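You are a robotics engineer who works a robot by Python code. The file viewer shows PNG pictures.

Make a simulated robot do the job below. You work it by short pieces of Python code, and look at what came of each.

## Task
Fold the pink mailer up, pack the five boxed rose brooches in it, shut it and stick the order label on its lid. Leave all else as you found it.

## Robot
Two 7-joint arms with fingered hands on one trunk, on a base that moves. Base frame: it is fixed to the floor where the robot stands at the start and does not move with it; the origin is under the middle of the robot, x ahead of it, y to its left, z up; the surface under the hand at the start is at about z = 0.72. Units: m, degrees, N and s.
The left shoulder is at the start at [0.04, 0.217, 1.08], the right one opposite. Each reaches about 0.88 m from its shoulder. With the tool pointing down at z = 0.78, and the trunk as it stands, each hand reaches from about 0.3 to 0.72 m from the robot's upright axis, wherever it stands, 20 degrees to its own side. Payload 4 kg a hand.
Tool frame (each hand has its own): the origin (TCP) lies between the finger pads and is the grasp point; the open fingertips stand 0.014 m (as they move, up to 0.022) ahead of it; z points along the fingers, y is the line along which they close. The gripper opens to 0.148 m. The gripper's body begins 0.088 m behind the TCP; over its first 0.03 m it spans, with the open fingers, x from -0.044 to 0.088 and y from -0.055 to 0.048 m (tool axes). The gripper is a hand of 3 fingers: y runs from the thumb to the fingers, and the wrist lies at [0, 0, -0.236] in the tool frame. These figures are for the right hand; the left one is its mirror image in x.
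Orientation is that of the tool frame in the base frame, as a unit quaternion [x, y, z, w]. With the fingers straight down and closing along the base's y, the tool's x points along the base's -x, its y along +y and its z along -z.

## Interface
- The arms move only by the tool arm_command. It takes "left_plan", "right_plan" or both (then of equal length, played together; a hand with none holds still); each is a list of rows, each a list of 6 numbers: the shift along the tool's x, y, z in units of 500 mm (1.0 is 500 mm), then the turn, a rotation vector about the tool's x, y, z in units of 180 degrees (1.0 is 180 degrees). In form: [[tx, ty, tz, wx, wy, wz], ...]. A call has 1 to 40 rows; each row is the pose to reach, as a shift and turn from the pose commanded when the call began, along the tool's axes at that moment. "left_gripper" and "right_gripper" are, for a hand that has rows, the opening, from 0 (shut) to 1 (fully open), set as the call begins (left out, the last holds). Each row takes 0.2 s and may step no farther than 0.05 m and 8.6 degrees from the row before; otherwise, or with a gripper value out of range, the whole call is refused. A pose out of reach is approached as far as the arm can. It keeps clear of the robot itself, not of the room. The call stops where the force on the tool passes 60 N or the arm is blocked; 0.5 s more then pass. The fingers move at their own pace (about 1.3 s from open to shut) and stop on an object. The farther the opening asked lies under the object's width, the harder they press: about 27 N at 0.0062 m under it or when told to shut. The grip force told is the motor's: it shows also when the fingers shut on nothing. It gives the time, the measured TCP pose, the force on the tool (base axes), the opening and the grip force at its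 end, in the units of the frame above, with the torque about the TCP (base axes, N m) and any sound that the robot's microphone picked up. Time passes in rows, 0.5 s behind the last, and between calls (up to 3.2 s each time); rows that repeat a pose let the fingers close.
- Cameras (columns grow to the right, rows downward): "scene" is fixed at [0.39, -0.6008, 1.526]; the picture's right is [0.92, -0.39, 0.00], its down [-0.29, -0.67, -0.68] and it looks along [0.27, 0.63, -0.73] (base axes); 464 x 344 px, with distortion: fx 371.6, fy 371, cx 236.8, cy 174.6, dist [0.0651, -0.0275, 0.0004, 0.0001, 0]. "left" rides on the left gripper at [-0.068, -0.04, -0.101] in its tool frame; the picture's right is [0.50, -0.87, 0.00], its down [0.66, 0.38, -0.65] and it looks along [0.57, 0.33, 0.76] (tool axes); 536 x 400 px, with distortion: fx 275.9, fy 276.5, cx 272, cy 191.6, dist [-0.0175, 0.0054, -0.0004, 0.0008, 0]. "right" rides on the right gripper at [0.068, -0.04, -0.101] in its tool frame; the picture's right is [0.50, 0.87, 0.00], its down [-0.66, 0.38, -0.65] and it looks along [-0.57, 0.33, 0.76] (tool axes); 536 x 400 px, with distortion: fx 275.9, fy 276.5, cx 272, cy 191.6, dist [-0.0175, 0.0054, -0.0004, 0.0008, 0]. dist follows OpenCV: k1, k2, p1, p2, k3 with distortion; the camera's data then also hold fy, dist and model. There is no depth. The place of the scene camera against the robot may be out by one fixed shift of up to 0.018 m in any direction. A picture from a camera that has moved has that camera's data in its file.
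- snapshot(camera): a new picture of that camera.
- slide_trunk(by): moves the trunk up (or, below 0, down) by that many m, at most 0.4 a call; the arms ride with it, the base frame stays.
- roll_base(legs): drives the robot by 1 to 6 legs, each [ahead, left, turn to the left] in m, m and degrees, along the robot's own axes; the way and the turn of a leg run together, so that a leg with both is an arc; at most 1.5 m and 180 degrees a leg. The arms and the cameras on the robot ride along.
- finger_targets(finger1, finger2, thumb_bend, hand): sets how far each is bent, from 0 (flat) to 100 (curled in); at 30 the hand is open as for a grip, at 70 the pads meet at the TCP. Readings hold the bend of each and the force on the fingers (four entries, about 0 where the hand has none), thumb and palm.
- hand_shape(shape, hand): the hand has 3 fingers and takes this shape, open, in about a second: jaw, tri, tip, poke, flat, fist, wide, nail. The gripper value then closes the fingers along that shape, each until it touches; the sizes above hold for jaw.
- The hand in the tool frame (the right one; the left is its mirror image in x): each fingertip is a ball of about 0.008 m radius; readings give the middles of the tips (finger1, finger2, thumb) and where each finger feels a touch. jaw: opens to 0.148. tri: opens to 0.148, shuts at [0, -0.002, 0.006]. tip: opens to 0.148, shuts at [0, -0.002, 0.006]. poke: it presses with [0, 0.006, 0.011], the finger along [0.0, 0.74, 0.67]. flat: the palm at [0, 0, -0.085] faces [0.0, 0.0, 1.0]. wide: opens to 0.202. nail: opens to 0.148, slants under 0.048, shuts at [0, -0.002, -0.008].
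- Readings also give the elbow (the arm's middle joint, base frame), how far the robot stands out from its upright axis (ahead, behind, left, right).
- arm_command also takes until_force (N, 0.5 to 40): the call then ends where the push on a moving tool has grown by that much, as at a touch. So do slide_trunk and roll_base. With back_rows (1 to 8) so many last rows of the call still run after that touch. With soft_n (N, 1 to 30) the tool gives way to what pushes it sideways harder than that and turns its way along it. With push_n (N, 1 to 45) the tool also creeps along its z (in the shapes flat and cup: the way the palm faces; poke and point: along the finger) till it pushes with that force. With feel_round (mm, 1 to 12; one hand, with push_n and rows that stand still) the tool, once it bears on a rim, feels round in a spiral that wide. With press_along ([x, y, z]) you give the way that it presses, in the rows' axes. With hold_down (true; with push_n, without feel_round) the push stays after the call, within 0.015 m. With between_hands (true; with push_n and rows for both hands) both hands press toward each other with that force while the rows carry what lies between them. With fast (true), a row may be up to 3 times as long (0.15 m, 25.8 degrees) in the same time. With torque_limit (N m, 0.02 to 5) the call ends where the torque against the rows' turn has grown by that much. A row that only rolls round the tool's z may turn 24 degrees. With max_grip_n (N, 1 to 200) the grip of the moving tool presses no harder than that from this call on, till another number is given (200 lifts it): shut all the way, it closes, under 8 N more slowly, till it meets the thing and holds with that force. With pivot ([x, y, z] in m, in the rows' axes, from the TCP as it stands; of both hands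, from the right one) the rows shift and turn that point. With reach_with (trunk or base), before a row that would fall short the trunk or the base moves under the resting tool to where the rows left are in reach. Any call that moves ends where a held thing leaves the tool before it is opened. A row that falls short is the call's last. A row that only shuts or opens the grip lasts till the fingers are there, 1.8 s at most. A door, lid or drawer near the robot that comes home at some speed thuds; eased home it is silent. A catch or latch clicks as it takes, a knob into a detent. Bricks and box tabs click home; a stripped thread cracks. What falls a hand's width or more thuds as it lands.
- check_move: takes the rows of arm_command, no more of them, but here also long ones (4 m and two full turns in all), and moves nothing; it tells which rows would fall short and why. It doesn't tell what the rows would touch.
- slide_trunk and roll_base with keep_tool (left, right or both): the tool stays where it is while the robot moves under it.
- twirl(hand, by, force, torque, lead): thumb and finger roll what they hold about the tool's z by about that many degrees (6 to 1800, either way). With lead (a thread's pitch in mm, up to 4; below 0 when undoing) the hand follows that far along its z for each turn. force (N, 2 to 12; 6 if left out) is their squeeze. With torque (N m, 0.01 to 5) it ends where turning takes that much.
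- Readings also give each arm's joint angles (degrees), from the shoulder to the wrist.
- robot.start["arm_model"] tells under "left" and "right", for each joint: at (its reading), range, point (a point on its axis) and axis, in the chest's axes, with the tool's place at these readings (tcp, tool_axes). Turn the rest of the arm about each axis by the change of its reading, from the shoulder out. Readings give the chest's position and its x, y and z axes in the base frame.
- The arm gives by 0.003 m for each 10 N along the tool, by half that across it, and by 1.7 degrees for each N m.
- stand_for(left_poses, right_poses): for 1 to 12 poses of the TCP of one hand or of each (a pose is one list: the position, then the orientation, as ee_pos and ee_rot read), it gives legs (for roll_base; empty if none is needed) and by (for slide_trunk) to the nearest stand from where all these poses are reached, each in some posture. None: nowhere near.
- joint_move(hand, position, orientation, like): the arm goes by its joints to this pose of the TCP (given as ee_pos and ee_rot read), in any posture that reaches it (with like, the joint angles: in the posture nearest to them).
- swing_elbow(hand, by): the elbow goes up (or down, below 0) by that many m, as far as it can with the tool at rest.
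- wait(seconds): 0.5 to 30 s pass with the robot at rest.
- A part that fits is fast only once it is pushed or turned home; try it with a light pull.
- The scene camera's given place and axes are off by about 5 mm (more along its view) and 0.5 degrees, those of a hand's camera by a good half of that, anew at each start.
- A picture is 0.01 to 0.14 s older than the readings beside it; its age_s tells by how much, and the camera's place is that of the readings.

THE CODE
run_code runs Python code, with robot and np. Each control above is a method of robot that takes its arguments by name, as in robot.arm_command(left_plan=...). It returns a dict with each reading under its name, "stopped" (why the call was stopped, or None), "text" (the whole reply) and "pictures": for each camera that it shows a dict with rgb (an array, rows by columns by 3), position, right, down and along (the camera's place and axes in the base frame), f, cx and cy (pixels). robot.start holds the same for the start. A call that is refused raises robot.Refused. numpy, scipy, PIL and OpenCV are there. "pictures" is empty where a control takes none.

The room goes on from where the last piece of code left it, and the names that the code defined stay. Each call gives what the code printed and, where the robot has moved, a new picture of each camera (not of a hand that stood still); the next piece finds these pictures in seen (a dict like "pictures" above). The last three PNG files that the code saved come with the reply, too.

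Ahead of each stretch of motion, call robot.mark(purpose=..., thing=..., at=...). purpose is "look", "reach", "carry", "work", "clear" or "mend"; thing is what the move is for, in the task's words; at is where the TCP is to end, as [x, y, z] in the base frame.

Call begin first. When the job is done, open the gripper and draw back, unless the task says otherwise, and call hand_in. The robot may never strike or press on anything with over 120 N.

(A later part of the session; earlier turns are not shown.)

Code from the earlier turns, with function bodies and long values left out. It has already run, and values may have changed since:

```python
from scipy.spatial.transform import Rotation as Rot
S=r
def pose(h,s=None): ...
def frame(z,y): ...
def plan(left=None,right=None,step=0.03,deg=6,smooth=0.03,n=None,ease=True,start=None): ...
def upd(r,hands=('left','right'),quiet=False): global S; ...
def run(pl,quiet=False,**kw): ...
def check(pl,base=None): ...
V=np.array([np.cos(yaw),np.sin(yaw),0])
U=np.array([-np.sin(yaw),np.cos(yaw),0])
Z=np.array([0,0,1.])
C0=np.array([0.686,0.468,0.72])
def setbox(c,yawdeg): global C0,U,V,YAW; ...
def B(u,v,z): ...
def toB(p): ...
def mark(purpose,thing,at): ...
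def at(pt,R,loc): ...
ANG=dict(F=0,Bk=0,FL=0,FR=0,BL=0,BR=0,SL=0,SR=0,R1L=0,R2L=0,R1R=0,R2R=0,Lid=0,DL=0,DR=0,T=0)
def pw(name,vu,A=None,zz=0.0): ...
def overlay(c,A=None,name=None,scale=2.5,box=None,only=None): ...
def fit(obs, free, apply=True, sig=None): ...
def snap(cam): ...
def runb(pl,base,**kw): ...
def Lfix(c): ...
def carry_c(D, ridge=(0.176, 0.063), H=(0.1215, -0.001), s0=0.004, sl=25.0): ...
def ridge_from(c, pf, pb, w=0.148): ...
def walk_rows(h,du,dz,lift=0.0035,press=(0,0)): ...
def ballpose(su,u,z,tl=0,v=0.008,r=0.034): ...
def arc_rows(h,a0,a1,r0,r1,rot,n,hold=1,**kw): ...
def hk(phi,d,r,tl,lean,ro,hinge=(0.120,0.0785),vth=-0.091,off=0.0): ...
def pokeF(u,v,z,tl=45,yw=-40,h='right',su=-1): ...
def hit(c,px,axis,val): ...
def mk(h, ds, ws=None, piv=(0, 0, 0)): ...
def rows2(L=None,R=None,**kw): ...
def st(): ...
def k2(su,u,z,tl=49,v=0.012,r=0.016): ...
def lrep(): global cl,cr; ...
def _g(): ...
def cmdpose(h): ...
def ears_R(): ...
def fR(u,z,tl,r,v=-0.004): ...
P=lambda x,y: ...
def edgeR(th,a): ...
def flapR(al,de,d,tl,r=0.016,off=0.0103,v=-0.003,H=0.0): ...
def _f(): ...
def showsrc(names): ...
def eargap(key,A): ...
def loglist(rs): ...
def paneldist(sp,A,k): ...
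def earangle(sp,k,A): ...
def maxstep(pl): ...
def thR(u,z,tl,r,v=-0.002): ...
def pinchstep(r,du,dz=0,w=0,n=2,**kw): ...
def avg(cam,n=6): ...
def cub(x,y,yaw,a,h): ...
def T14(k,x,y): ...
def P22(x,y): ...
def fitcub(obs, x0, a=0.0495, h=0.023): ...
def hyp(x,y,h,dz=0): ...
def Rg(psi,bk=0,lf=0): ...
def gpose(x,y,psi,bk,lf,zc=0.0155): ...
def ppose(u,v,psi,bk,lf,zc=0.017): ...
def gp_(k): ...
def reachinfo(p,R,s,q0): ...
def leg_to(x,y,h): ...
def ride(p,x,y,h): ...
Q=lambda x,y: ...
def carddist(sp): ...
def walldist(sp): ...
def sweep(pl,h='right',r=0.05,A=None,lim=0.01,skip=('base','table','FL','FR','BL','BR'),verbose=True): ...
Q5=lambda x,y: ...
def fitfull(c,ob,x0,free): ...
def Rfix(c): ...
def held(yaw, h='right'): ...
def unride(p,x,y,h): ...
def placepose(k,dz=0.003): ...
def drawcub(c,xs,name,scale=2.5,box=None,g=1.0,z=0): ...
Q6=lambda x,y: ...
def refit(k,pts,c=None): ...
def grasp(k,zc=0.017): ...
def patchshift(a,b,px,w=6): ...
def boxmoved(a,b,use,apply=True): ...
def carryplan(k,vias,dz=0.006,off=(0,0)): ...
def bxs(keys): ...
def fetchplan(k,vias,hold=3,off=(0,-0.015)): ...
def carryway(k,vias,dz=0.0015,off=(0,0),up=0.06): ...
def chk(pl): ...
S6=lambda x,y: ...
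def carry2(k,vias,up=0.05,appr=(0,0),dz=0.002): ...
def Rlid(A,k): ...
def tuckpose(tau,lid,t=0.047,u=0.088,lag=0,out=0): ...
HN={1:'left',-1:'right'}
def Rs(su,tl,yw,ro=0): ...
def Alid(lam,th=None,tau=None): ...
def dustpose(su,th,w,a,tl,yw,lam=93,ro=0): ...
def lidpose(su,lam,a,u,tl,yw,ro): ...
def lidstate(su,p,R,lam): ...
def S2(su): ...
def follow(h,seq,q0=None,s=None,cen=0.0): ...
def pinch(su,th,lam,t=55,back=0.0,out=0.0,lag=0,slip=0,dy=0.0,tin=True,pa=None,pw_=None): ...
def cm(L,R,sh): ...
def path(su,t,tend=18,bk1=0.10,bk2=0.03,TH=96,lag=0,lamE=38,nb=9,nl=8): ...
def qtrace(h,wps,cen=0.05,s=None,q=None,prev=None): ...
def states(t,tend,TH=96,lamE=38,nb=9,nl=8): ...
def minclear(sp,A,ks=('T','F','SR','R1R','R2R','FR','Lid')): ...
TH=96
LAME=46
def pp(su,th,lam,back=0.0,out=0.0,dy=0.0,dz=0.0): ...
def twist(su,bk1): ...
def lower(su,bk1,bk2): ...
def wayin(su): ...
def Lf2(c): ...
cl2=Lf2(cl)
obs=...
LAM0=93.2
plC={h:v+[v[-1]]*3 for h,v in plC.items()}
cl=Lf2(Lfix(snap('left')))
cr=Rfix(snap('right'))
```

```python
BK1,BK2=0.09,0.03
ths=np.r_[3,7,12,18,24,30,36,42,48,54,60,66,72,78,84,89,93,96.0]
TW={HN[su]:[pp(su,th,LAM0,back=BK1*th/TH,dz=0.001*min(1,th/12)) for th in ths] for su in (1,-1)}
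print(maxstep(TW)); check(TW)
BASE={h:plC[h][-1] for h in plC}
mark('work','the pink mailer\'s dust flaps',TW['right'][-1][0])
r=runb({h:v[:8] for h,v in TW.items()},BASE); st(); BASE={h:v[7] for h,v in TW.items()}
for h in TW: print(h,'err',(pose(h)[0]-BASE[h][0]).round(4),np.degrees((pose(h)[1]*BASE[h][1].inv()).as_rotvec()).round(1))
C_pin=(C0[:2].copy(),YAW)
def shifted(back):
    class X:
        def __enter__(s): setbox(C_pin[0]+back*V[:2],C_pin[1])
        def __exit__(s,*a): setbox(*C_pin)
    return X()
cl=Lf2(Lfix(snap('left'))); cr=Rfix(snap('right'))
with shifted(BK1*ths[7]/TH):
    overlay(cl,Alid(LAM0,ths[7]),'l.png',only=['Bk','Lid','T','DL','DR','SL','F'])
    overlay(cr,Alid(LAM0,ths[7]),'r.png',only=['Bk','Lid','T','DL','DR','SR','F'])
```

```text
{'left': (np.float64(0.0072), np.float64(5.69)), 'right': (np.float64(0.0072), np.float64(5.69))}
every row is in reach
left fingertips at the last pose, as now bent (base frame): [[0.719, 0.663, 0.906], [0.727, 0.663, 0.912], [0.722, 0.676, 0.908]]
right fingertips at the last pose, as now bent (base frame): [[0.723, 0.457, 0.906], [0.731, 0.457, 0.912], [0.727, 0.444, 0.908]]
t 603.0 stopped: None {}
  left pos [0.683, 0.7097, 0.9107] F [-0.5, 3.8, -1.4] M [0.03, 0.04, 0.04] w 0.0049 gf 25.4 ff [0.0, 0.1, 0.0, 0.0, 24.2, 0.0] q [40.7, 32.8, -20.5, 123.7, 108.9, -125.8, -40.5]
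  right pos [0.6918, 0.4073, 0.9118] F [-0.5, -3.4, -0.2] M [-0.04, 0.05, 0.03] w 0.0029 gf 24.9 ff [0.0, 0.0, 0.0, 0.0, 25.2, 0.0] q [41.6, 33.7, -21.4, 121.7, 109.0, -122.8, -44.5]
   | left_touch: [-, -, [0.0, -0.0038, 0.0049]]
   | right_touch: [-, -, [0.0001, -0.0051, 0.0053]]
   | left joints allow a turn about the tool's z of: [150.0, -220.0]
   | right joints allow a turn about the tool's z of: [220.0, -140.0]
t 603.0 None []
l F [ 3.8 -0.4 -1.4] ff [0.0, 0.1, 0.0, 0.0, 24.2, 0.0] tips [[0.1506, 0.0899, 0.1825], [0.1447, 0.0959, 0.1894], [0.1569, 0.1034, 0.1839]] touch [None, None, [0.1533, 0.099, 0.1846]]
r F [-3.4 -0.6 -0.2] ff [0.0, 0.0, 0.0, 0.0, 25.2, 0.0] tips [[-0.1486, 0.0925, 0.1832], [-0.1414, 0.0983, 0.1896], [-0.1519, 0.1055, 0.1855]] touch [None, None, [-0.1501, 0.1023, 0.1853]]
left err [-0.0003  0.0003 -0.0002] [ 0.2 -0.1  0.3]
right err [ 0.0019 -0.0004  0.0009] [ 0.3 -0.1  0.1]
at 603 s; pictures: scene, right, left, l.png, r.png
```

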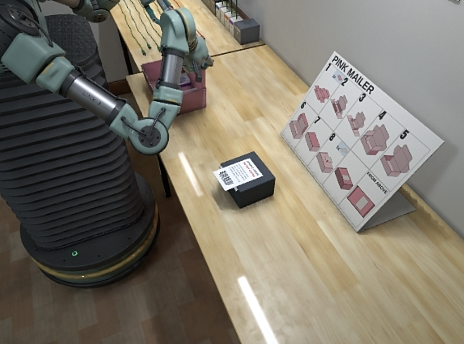

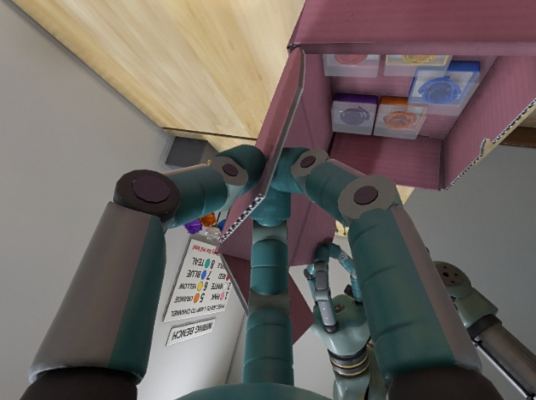

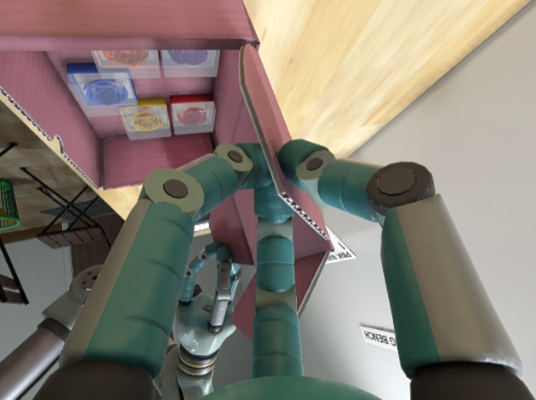

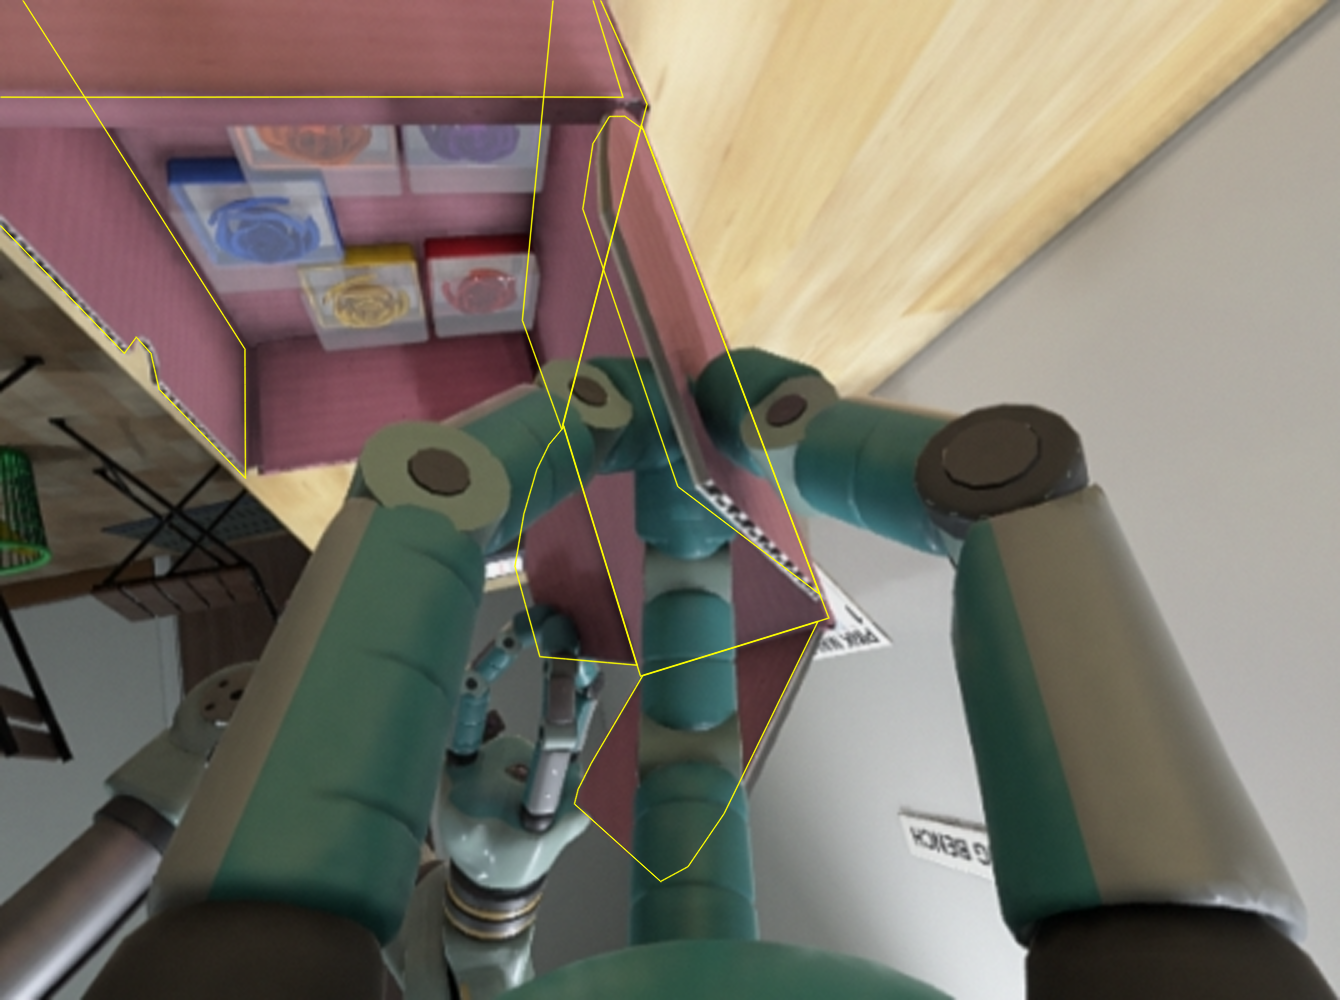

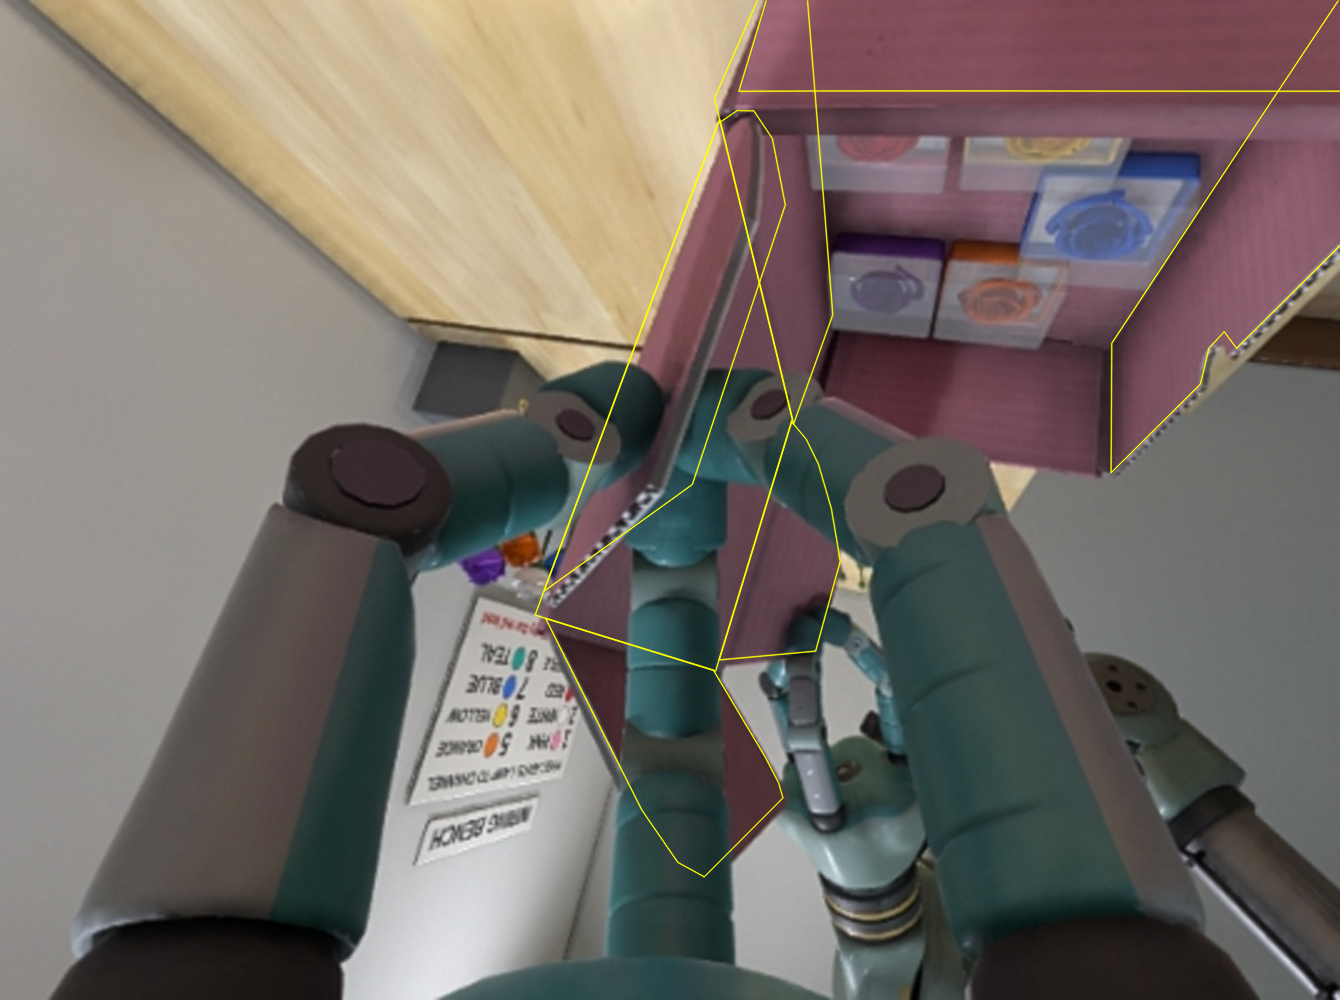

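```python
r=runb({h:v[8:] for h,v in TW.items()},BASE); st(); BASE={h:v[-1] for h,v in TW.items()}
for h in TW: print(h,'err',(pose(h)[0]-BASE[h][0]).round(4),np.degrees((pose(h)[1]*BASE[h][1].inv()).as_rotvec()).round(1),S[h+'_elbow'])
cl=Lf2(Lfix(snap('left'))); cr=Rfix(snap('right')); cs=avg('scene',4)
with shifted(BK1):
    overlay(cl,Alid(LAM0,TH),'l.png',only=['Bk','Lid','T','DL','DR','SL','F','R1L','R1R'])
    overlay(cr,Alid(LAM0,TH),'r.png',only=['Bk','Lid','T','DL','DR','SR','F','R1L','R1R'])
    overlay(cs,Alid(LAM0,TH),'s.png',6,(100,0,300,190),only=['base','F','Bk','Lid','T','SR','DL','DR','SL'])
```

```text
t 605.7 stopped: None {}
  left pos [0.719, 0.6657, 0.9105] F [0.1, 1.2, -0.6] M [0.03, 0.03, 0.0] w 0.0049 gf 25.1 ff [0.0, 0.1, 0.1, 0.1, 23.7, 0.0] q [66.5, 27.0, -63.9, 123.7, 96.7, -141.9, 42.2]
  right pos [0.725, 0.4518, 0.9131] F [0.1, -1.3, -0.3] M [-0.01, 0.02, 0.0] w 0.0028 gf 25.0 ff [0.1, 0.1, 0.0, 0.1, 24.4, 0.0] q [63.8, 26.3, -59.8, 123.4, 95.9, -142.9, 38.0]
   | left_touch: [-, -, [0.0003, -0.0037, 0.0051]]
   | right_touch: [-, -, [-0.0001, -0.0039, 0.0046]]
   | left joints allow a turn about the tool's z of: [220.0, -130.0]
   | right joints allow a turn about the tool's z of: [130.0, -210.0]
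t 605.7 None []
l F [ 1.2  0.1 -0.6] ff [0.0, 0.1, 0.1, 0.1, 23.7, 0.0] tips [[0.1048, 0.1285, 0.1824], [0.1042, 0.137, 0.1888], [0.118, 0.1321, 0.1841]] touch [None, None, [0.1122, 0.1325, 0.1845]]
r F [-1.3  0.1 -0.3] ff [0.1, 0.1, 0.0, 0.1, 24.4, 0.0] tips [[-0.1017, 0.1297, 0.1838], [-0.102, 0.138, 0.1905], [-0.1143, 0.1343, 0.1871]] touch [None, None, [-0.1095, 0.1334, 0.1874]]
left err [ 0.0003 -0.0004 -0.0013] [ 0.2  0.3 -0. ] [0.5448, 0.9146, 0.9987]
right err [ 0.0016 -0.0007  0.0013] [0.  0.1 0.2] [0.5446, 0.2025, 0.9861]
at 606 s; pictures: scene, right, left, l.png, r.png, s.png
```

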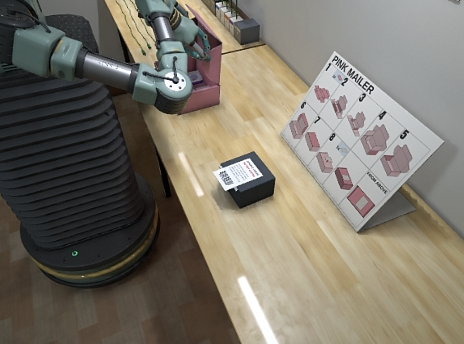

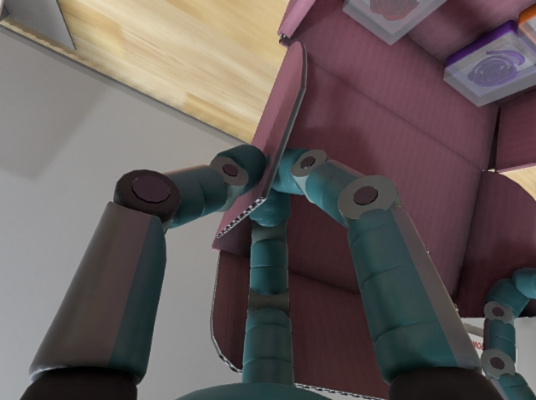

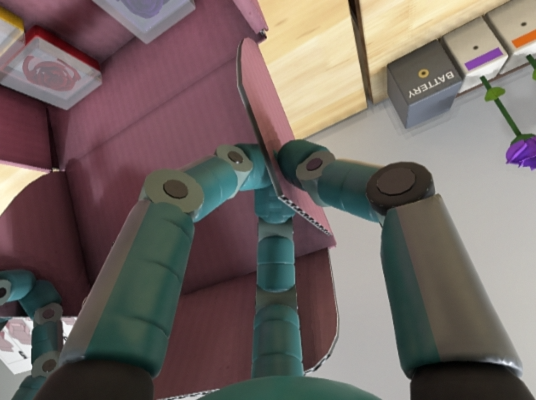

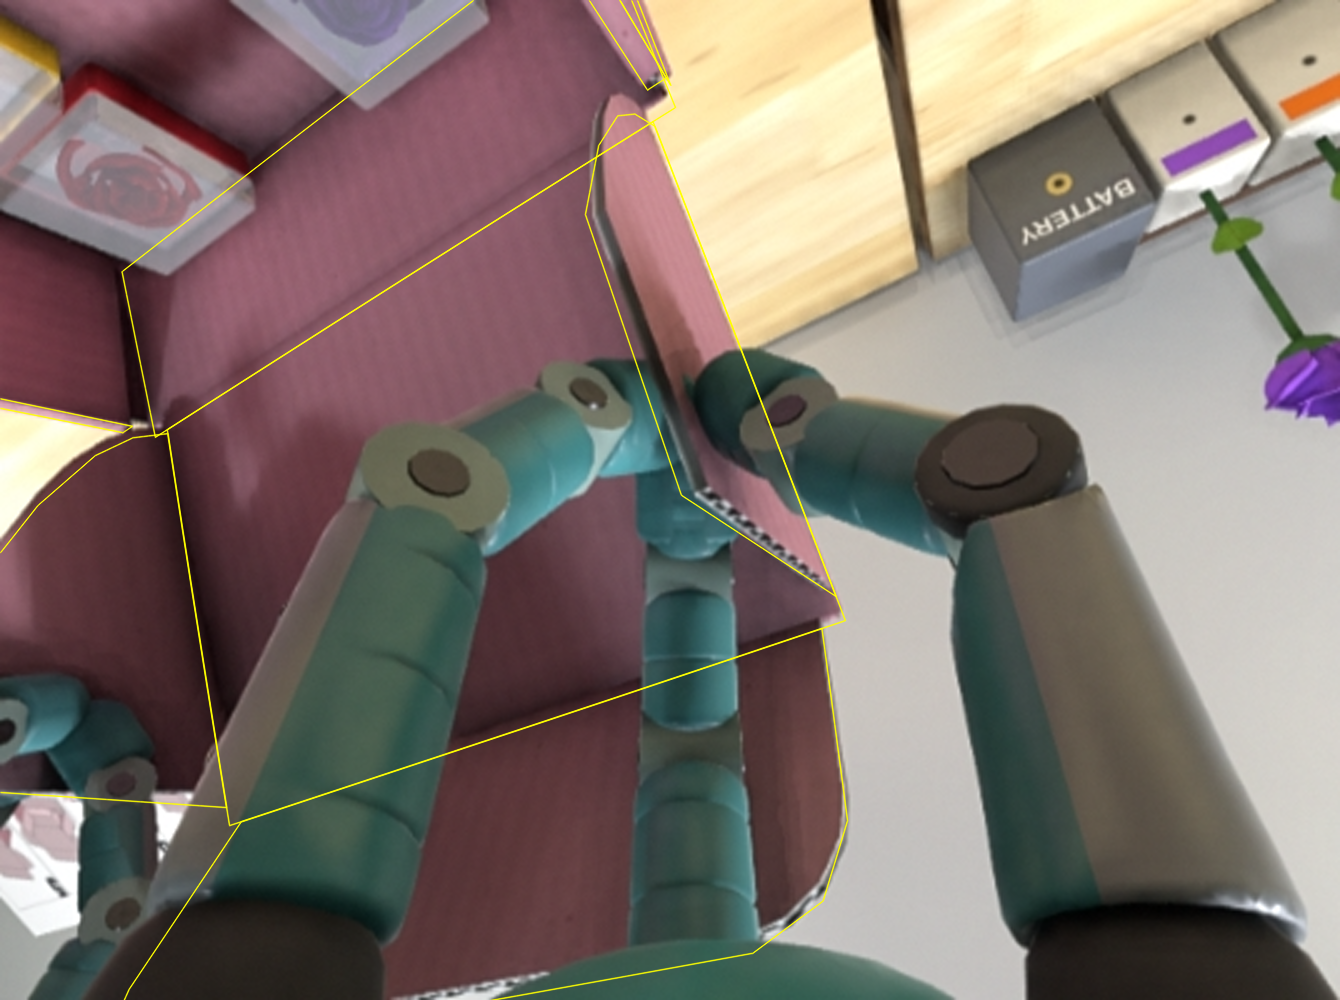

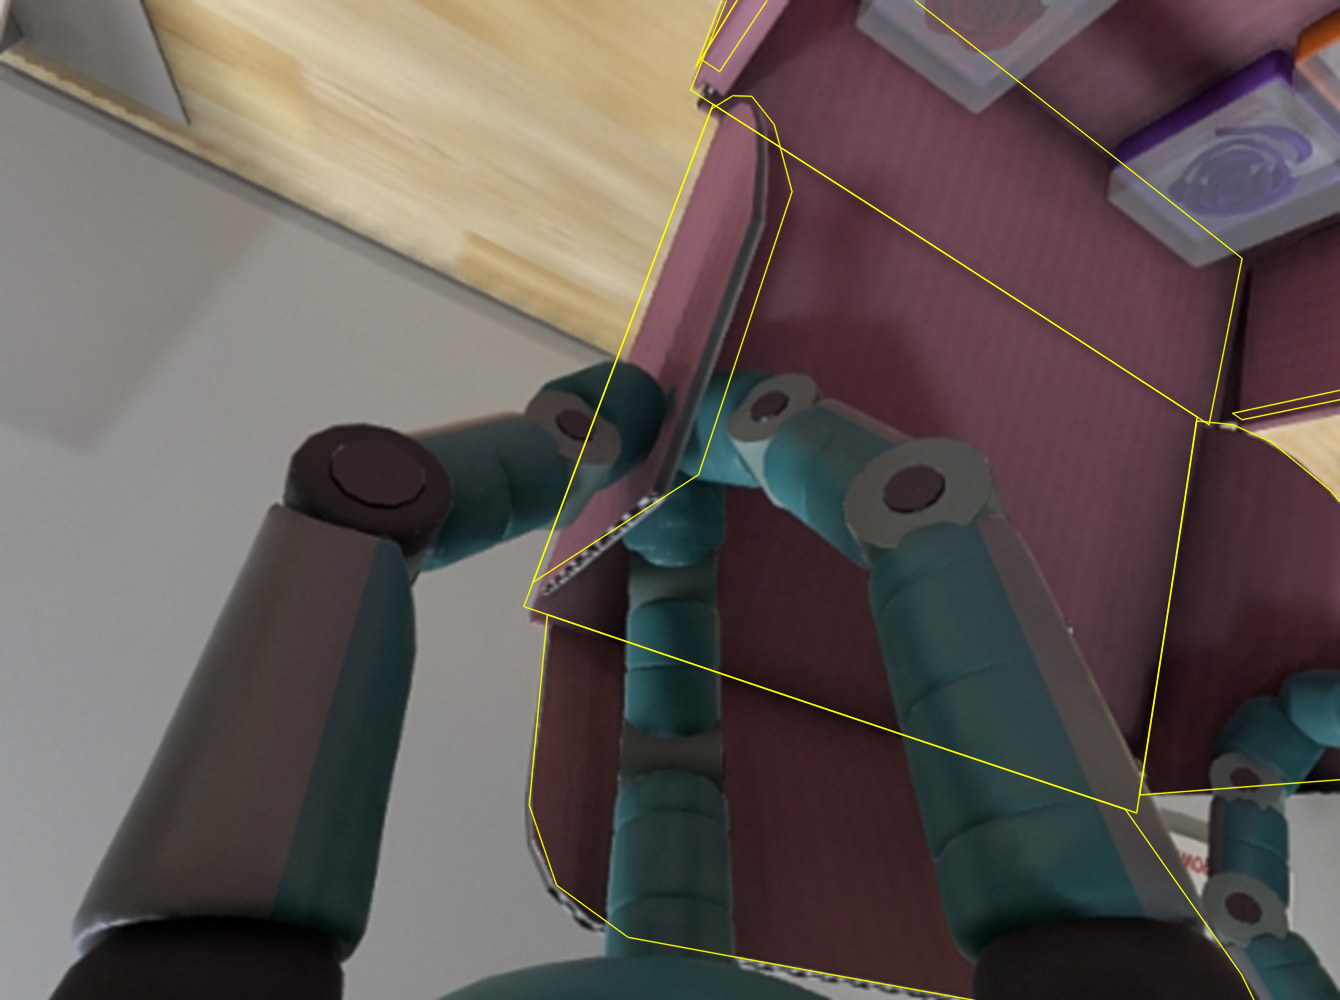

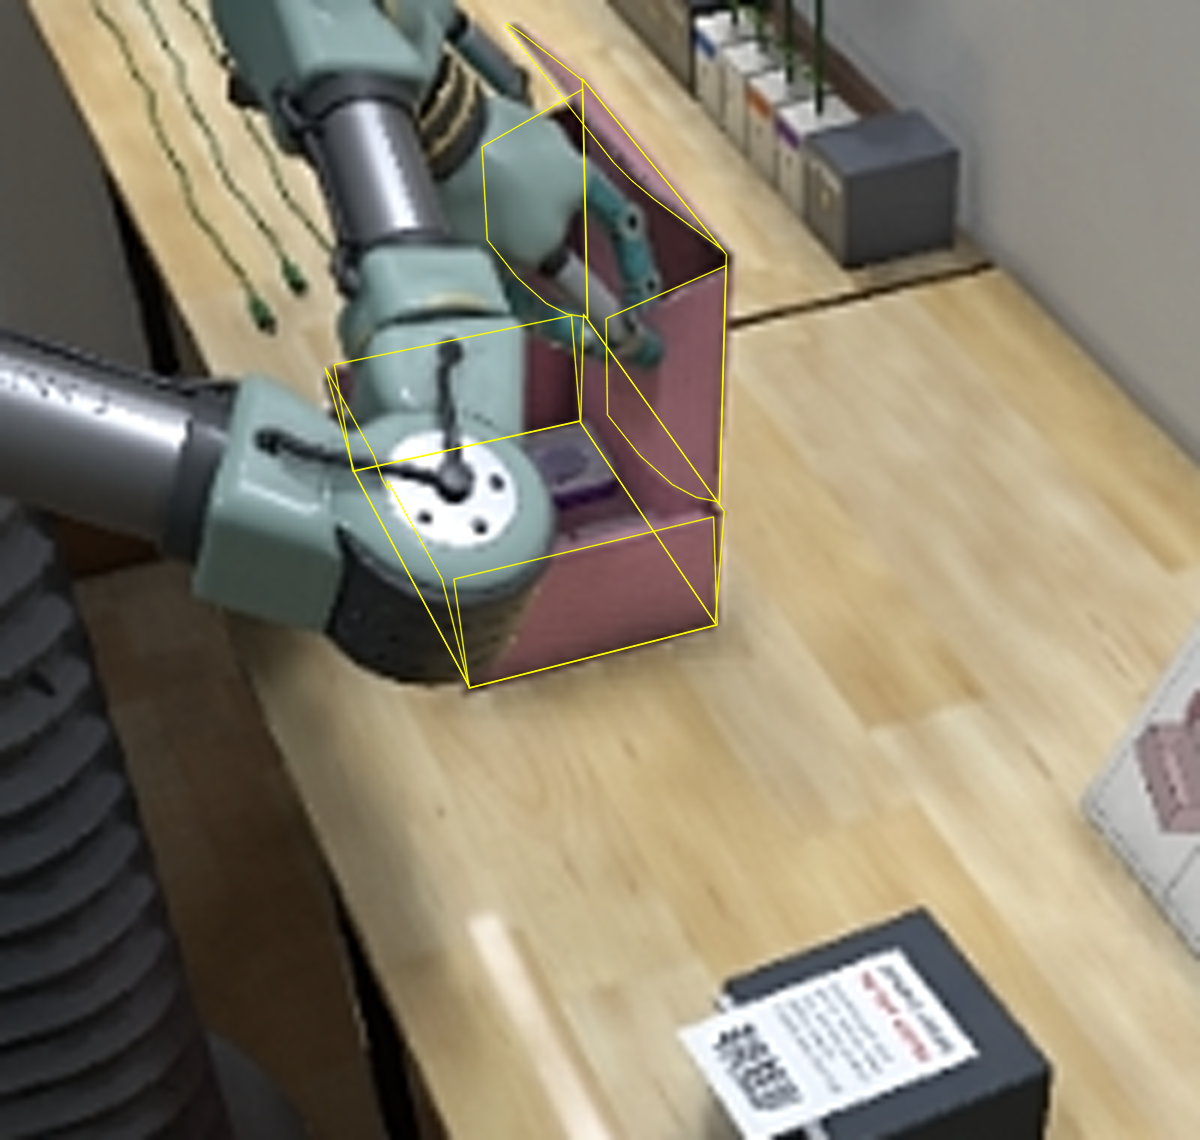

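```python
lams=np.r_[91,87,82,76,70,64,58,53,49,46.5,46]
thl=np.r_[97,98,99,99,99,99,99,99,98,97,97.0]
LO={HN[su]:[pp(su,th,lam,back=BK1+BK2*(LAM0-lam)/(LAM0-LAME),dz=0.001*(lam-LAME)/(LAM0-LAME)) for lam,th in zip(lams,thl)] for su in (1,-1)}
print(maxstep(LO)); check(LO)
mark('work','the pink mailer\'s lid',LO['right'][-1][0])
r=runb(LO,BASE); st(); BASE={h:v[-1] for h,v in LO.items()}
for h in TW: print(h,'err',(pose(h)[0]-BASE[h][0]).round(4),np.degrees((pose(h)[1]*BASE[h][1].inv()).as_rotvec()).round(1),S[h+'_elbow'])
cl=Lf2(Lfix(snap('left'))); cr=Rfix(snap('right')); cs=avg('scene',4)
with shifted(BK1+BK2):
    overlay(cl,Alid(LAME,TH),'l.png',only=['Bk','Lid','T','DL','DR','SL','F','R1L','R1R'])
    overlay(cr,Alid(LAME,TH),'r.png',only=['Bk','Lid','T','DL','DR','SR','F','R1L','R1R'])
    overlay(cs,Alid(LAME,TH),'s.png',6,(100,0,300,190),only=['base','F','Bk','Lid','T','SR','DL','DR','SL'])
```

```text
{'left': (np.float64(0.0111), np.float64(6.0)), 'right': (np.float64(0.0111), np.float64(6.0))}
every row is in reach
left fingertips at the last pose, as now bent (base frame): [[0.686, 0.66, 0.837], [0.686, 0.66, 0.847], [0.686, 0.673, 0.841]]
right fingertips at the last pose, as now bent (base frame): [[0.689, 0.458, 0.836], [0.69, 0.458, 0.846], [0.689, 0.445, 0.84]]
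t 608.5 stopped: None {}
  left pos [0.6809, 0.6635, 0.8418] F [-2.0, 0.6, 2.3] M [0.03, 0.02, 0.0] w 0.005 gf 25.3 ff [0.0, 0.0, 0.0, 0.1, 24.6, 0.1] q [53.0, 29.0, -105.8, 127.0, 12.1, -134.6, 58.1]
  right pos [0.6854, 0.4542, 0.8435] F [-0.9, -0.5, 0.0] M [-0.03, -0.03, 0.0] w 0.0029 gf 25.0 ff [0.0, 0.0, 0.1, 0.0, 24.4, 0.0] q [49.7, 30.9, -100.8, 127.3, 5.1, -125.6, 49.1]
   | left_touch: [-, -, [-0.0001, -0.0051, 0.0061]]
   | right_touch: [-, -, [-0.0004, -0.005, 0.0051]]
   | left joints allow a turn about the tool's z of: [280.0, -180.0]
   | right joints allow a turn about the tool's z of: [180.0, -280.0]
t 608.5 None []
l F [ 0.6 -2.   2.3] ff [0.0, 0.0, 0.0, 0.1, 24.6, 0.1] tips [[0.1036, 0.0946, 0.1158], [0.103, 0.0962, 0.1257], [0.1166, 0.0963, 0.1187]] touch [None, None, [0.1123, 0.0972, 0.1189]]
r F [-0.5 -0.9  0. ] ff [0.0, 0.0, 0.1, 0.0, 24.4, 0.0] tips [[-0.0993, 0.0956, 0.1168], [-0.0988, 0.0966, 0.1265], [-0.1111, 0.0964, 0.1212]] touch [None, None, [-0.1074, 0.0962, 0.1211]]
left err [ 0.0007 -0.0009  0.0006] [ 0.2 -0.3  0. ] [0.4908, 0.9255, 0.9163]
right err [0.0006 0.0016 0.0023] [0.  0.1 0.1] [0.4806, 0.1783, 0.9057]
at 608 s; pictures: scene, right, left, l.png, r.png, s.png
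```

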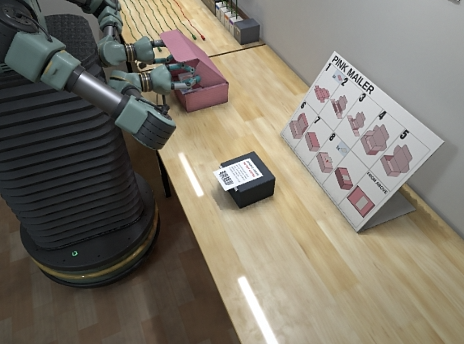

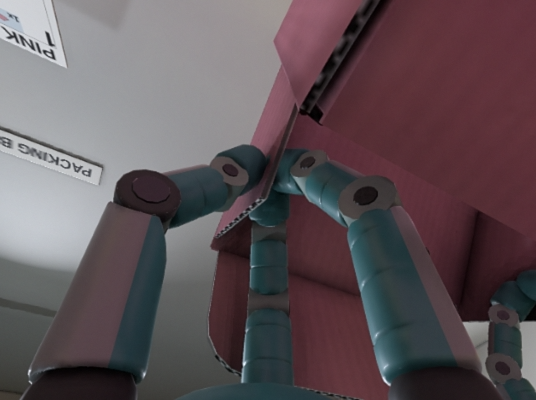

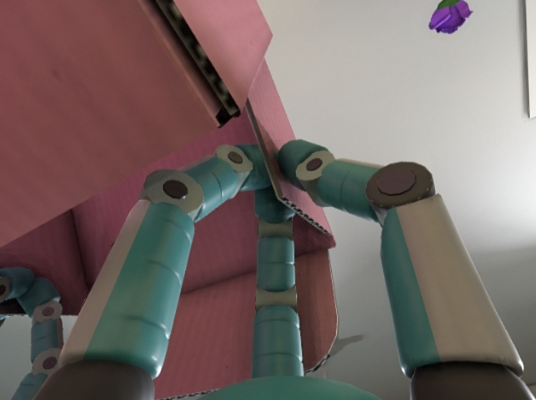

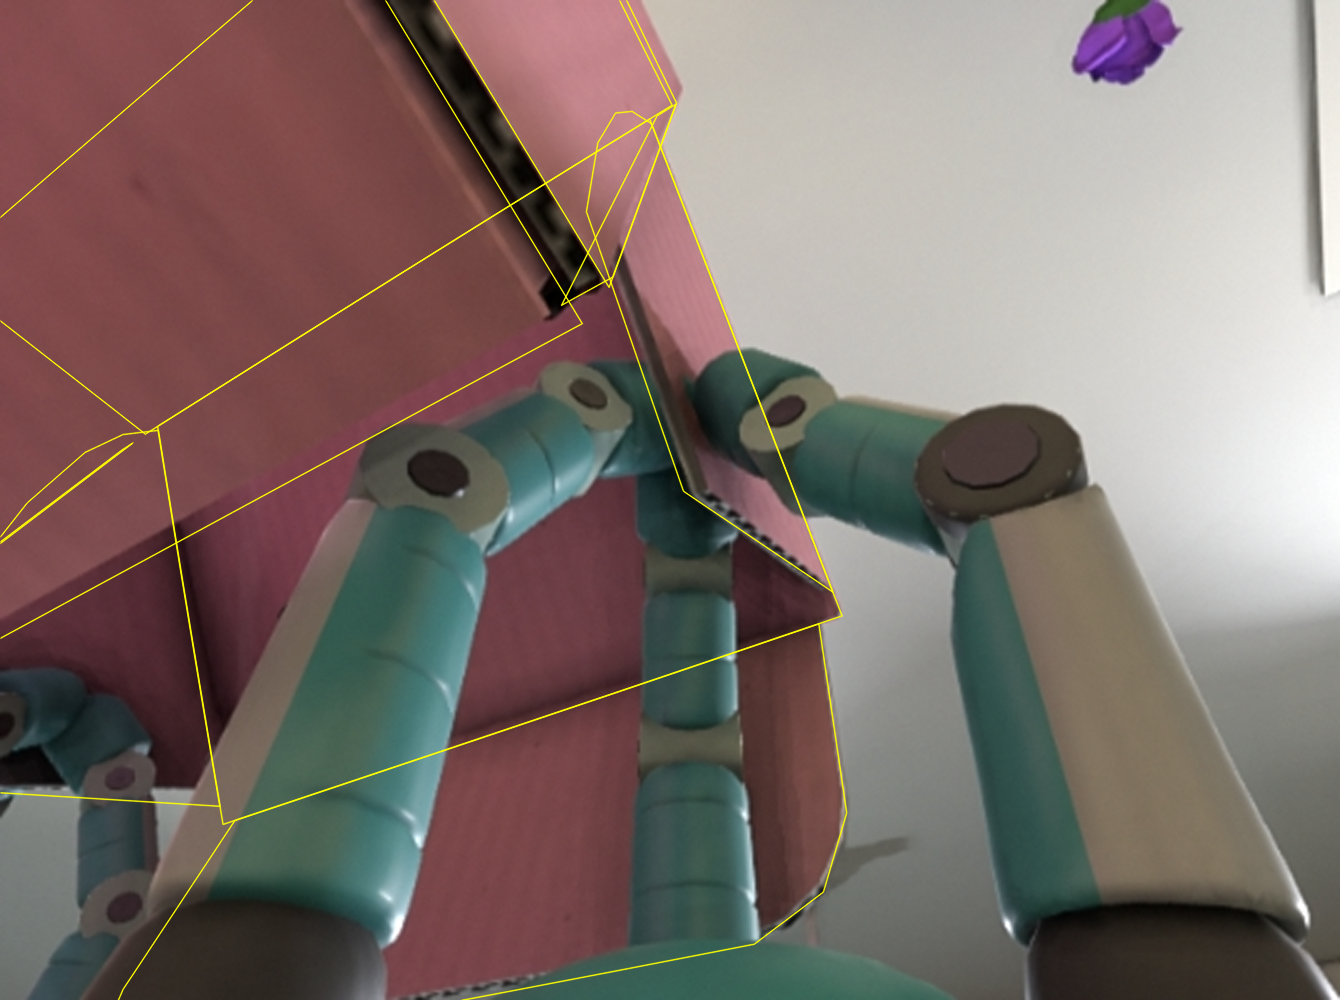

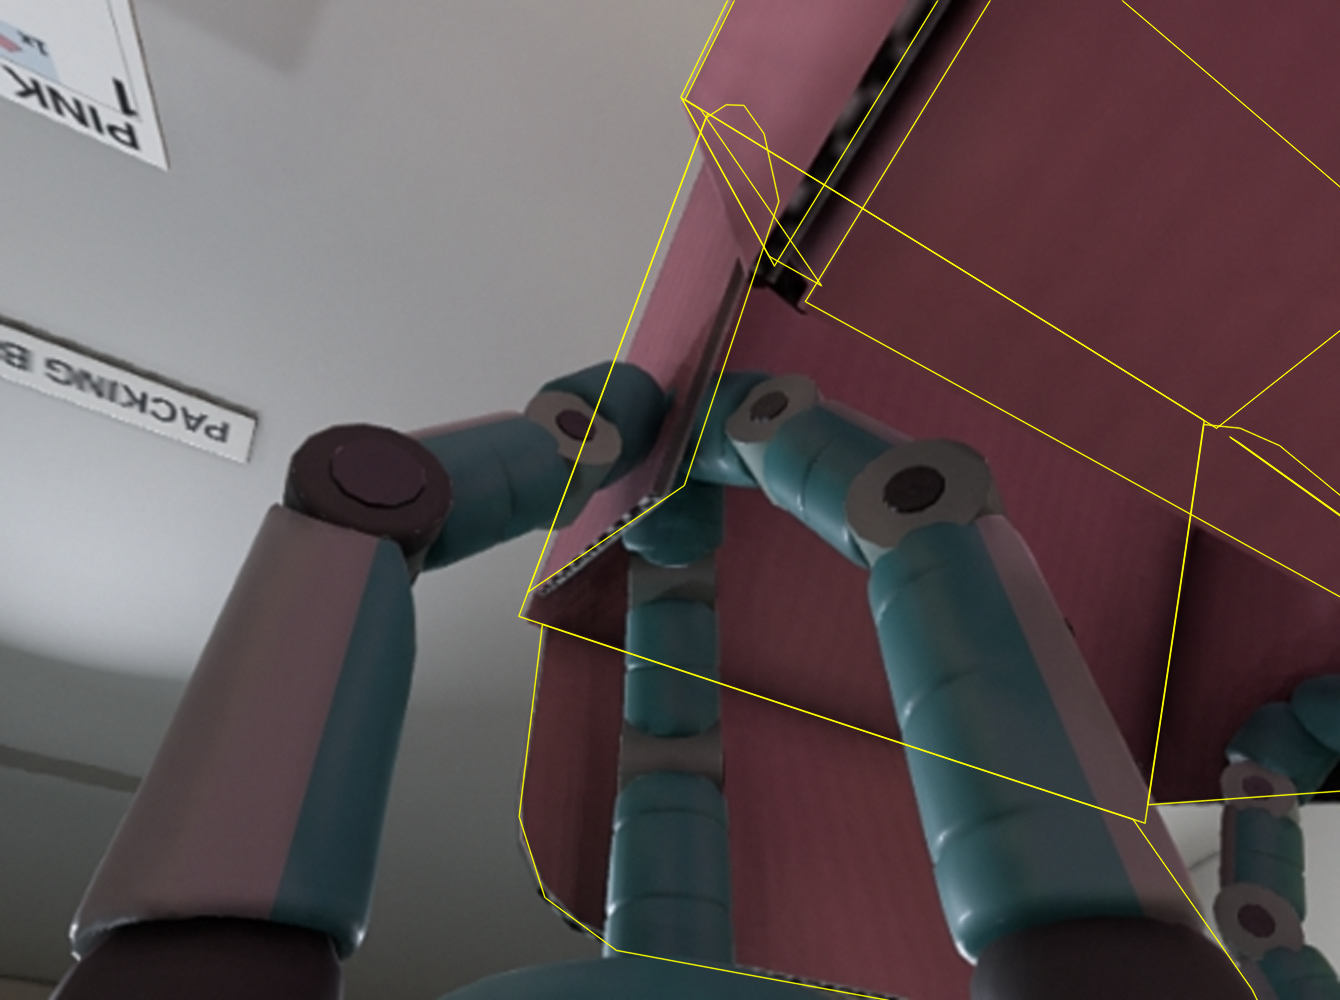

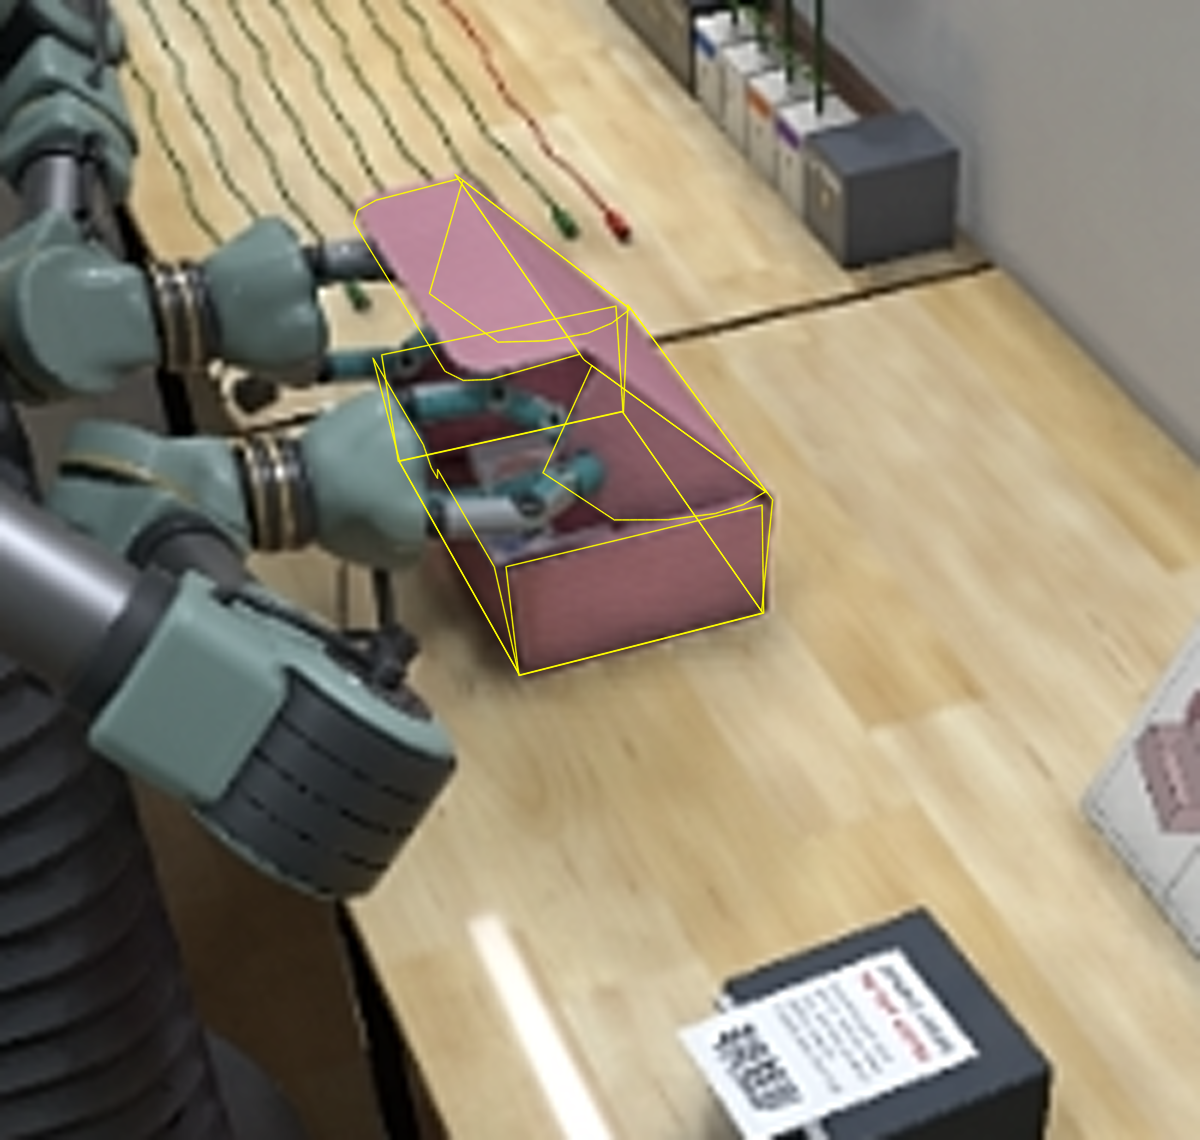

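```python
setbox(C_pin[0]+(BK1+BK2)*V[:2],C_pin[1]); ANG.update(Alid(46,90,51)); print(C0,ANG['Lid'])
def Rp(pitch,su=-1,yaw=0):   # pointing away from the robot and down, thumb outward
    t=np.radians(pitch); return Rot.from_euler('z',yaw,degrees=True)*frame(np.cos(t)*V-np.sin(t)*Z,-su*U)
TC=(0,0,0.006)
def rp(u,v,z,pitch,yaw=0): return at(B(u,v,z),Rp(pitch,-1,yaw),TC)
p0,R0=pose('right'); zt=R0.apply([0,0,1]); print(toB(p0),zt,np.degrees((Rp(7)*R0.inv()).as_rotvec()))
print('tuck top',toB(pw('T',[(0.302,0),(0.352,0),(0.371,0)],None,-0.0018)).round(4))
wR=[(p0-0.003*U+0.002*Z-0.003*zt,R0),(p0-0.005*U+0.003*Z-0.035*zt,R0),rp(-0.112,-0.100,0.140,17),rp(-0.085,-0.116,0.185,33),rp(-0.04,-0.092,0.214,47),rp(-0.01,-0.070,0.208,52),rp(-0.005,-0.068,0.190,52)]
plR=plan(right=wR[1:],start={'right':wR[0]},step=0.02,deg=5,smooth=0.014); plR['right']=[wR[0]]+plR['right']; print(len(plR['right']),maxstep(plR))
print(chk(plR)); sweep(plR,'right',0.016,lim=0.008)
qtrace('right',wR,cen=0);
```

```text
[0.712  0.5571 0.722 ] 50
[-0.1023 -0.0288  0.1215] [ 0.9923  0.0029 -0.1241] [-1.3778 -0.1475  1.2532]
tuck top [[ 0.     -0.0197  0.1849]
 [ 0.     -0.0695  0.1805]
 [-0.     -0.0885  0.1788]]
14 {'right': (np.float64(0.0244), np.float64(6.5))}
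right hand would fall short: row 6, 7, 8, 9, 10, 11, 12, 13, 14 (row 6: joint 4 at its end (1 is at the shoulder); short by 0.014 m and 4.0 degrees; a
   0 f2-prox:T=-3 f2-mid:T=0 th-tip:DR=0 f1-prox:F=4 f2-tip:DR=5 f1-tip:DR=5 f1-mid:F=6
   1 f2-prox:T=-5 f2-mid:T=-3 th-tip:DR=1 f2-tip:DR=4 f1-tip:DR=5 f1-prox:F=6 f1-mid:F=8
   2 f2-prox:T=-5 f2-mid:T=-3 th-tip:DR=6 f1-tip:DR=7
   3 f2-mid:T=4
   ik short right 0.0242 [  37.   29.  -85.  144.   25. -145.   39.]
   ik short right 0.0505 [  30.   21.  -68.  144.   42. -158.   33.]
   6 f2-tip:T=6
   ik short right 0.0595 [  17.    0.  -44.  144.   44. -164.    5.]
   ik short right 0.0326 [  15.  -19.  -32.  144.   37. -164.  -18.]
   ik short right 0.0543 [  17.  -23.  -26.  144.   32. -164.  -28.]
   ik short right 0.0982 [  20.  -23.  -22.  139.   28. -164.  -31.]
   ik short right 0.1118 [  22.  -23.  -21.  135.   28. -164.  -29.]
   11 elbow:other wrist=36
   ik short right 0.1064 [  22.  -23.  -22.  132.   30. -164.  -26.]
   12 f1-tip:T=5 elbow:other wrist=36
   ik short right 0.0833 [  21.  -23.  -24.  130.   33. -164.  -21.]
   13 f1-tip:T=-7 th-tip:T=1 elbow:other wrist=38
{'card': (0.316, 'th-tip', 0), 'wall': (0.423, 'f2-tip', 0), 'disp': (0.074, 'elbow', 1)} q end [21.0, -23.0, -24.0, 130.0, 33.0, -164.0, -21.0]
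   [-0.105 -0.032  0.124] wrist [0.448 0.451 0.875] elbow [0.48 0.17 0.91] [  50.   31. -101.  127.    5. -125.   49.] 0.0
   [-0.107 -0.064  0.129] wrist [0.417 0.448 0.88 ] elbow [0.47 0.17 0.89] [  46.   31. -100.  132.    5. -131.   48.] 0.0001
   [-0.112 -0.106  0.142] wrist [0.383 0.438 0.933] elbow [0.44 0.17 0.87] [  40.   32.  -91.  144.   18. -141.   41.] 0.008
   [-0.085 -0.121  0.188] wrist [0.395 0.465 1.039] elbow [0.36 0.36 0.78] [  16.   -1.  -43.  144.   43. -164.    3.] 0.0625
   [-0.04  -0.096  0.218] wrist [0.456 0.512 1.113] elbow [0.37 0.49 0.82] [  20.  -23.  -23.  142.   28. -164.  -32.] 0.0924
   [-0.01  -0.074  0.213] wrist [0.493 0.542 1.121] elbow [0.39 0.49 0.83] [  23.  -23.  -21.  132.   28. -164.  -28.] 0.1215
   [-0.005 -0.072  0.195] wrist [0.495 0.547 1.103] elbow [0.38 0.49 0.82] [  21.  -23.  -24.  130.   33. -164.  -21.] 0.0833
at 608 s; pictures: scene
```

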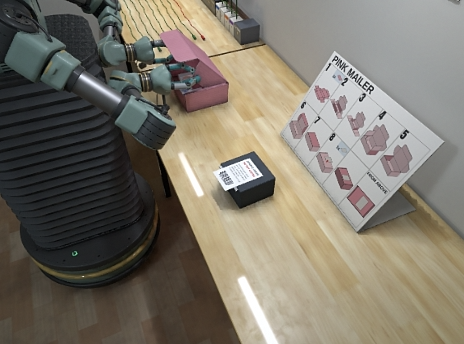

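```python
YW,PT=42,46
wR=[(p0-0.002*U+0.0005*Z-0.002*zt,R0),(p0-0.004*U+0.001*Z-0.033*zt,R0),rp(-0.150,-0.062,0.132,12,14),rp(-0.165,-0.060,0.165,25,27),rp(-0.145,-0.060,0.208,37,37),rp(-0.07,-0.066,0.214,PT,YW),rp(-0.02,-0.069,0.207,PT,YW),rp(-0.012,-0.069,0.190,PT,YW)]
plR=plan(right=wR[1:],start={'right':wR[0]},step=0.02,deg=5.5,smooth=0.012); plR['right']=[wR[0]]+plR['right']; print(len(plR['right']),maxstep(plR))
fold=[rp(-0.012,-0.069,z,PT,YW) for z in (0.16,0.13,0.10,0.09)]
print(chk({'right':plR['right']+fold})); sweep(plR,'right',0.014,lim=0.008)
qtrace('right',wR+fold,cen=0.05);
```

```text
19 {'right': (np.float64(0.0238), np.float64(7.16))}
right hand would fall short: row 10, 11 (row 10: joint 4 at its end (1 is at the shoulder); short by 0.021 m and 7.0 degrees; another posture of the a
   0 th-tip:DR=-3 f2-prox:T=-0 f2-mid:T=3 f1-prox:F=4 f2-tip:DR=5 f1-tip:DR=5 th-mid:DR=6 f1-mid:F=6
   1 th-tip:DR=-2 f2-prox:T=-2 f2-mid:T=0 f2-tip:DR=4 f1-tip:DR=5 f1-prox:F=5 f1-mid:F=7
   2 f2-prox:T=-3 f2-mid:T=-1 th-tip:DR=2 f1-tip:DR=5 f2-tip:DR=7
   3 f2-prox:T=4 f1-tip:DR=4 f2-mid:T=5
   17 f1-tip:T=5
   18 f1-tip:T=-7 th-tip:T=0 f1-mid:T=7
{'card': (0.314, 'th-tip', 6), 'wall': (0.423, 'f2-tip', 0), 'disp': (0.074, 'elbow', 2)} q end [115.0, 25.0, -131.0, 137.0, 42.0, -54.0, 26.0]
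   [-0.104 -0.031  0.122] wrist [0.449 0.452 0.874] elbow [0.35 0.2  0.8 ] [ 18.  26. -61. 127. -20. -90.   5.] 0.0
   [-0.106 -0.062  0.127] wrist [0.419 0.449 0.878] elbow [0.29 0.22 0.78] [  6.  22. -52. 132. -26. -82.  -7.] 0.0
   [-0.151 -0.068  0.133] wrist [0.425 0.344 0.904] elbow [0.29 0.11 0.84] [  7.  42. -46. 139.  -8. -67. -12.] 0.0
   [-0.167 -0.065  0.168] wrist [0.462 0.287 0.989] elbow [0.35 0.04 0.94] [ 25.  58. -47. 144.  30. -66. -21.] 0.0
   [-0.148 -0.064  0.212] wrist [0.503 0.291 1.076] elbow [0.41 0.04 1.  ] [ 51.  59. -54. 142.  67. -75. -28.] 0.0
   [-0.073 -0.069  0.218] wrist [0.525 0.371 1.11 ] elbow [0.5  0.1  1.04] [ 72.  45. -70. 139.  79. -88. -15.] 0.0
   [-0.023 -0.072  0.211] wrist [0.521 0.42  1.103] elbow [0.54 0.15 1.06] [ 77.  36. -79. 137.  75. -90.  -5.] 0.0
   [-0.015 -0.072  0.194] wrist [0.521 0.428 1.086] elbow [0.54 0.15 1.04] [ 74.  35. -80. 137.  71. -90.  -5.] 0.0
   [-0.015 -0.072  0.164] wrist [0.521 0.428 1.056] elbow [0.53 0.15 1.01] [ 68.  35. -79. 135.  66. -90.  -8.] 0.0
   [-0.015 -0.072  0.134] wrist [0.521 0.428 1.026] elbow [0.51 0.15 0.97] [ 61.  35. -77. 134.  61. -89. -12.] 0.0
   [-0.015 -0.072  0.104] wrist [0.521 0.428 0.996] elbow [0.5  0.16 0.94] [ 54.  34. -75. 132.  57. -88. -17.] 0.0
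   [-0.015 -0.072  0.094] wrist [0.521 0.428 0.986] elbow [0.49 0.16 0.93] [ 51.  34. -73. 131.  56. -87. -19.] 0.0
at 608 s; pictures: scene
```

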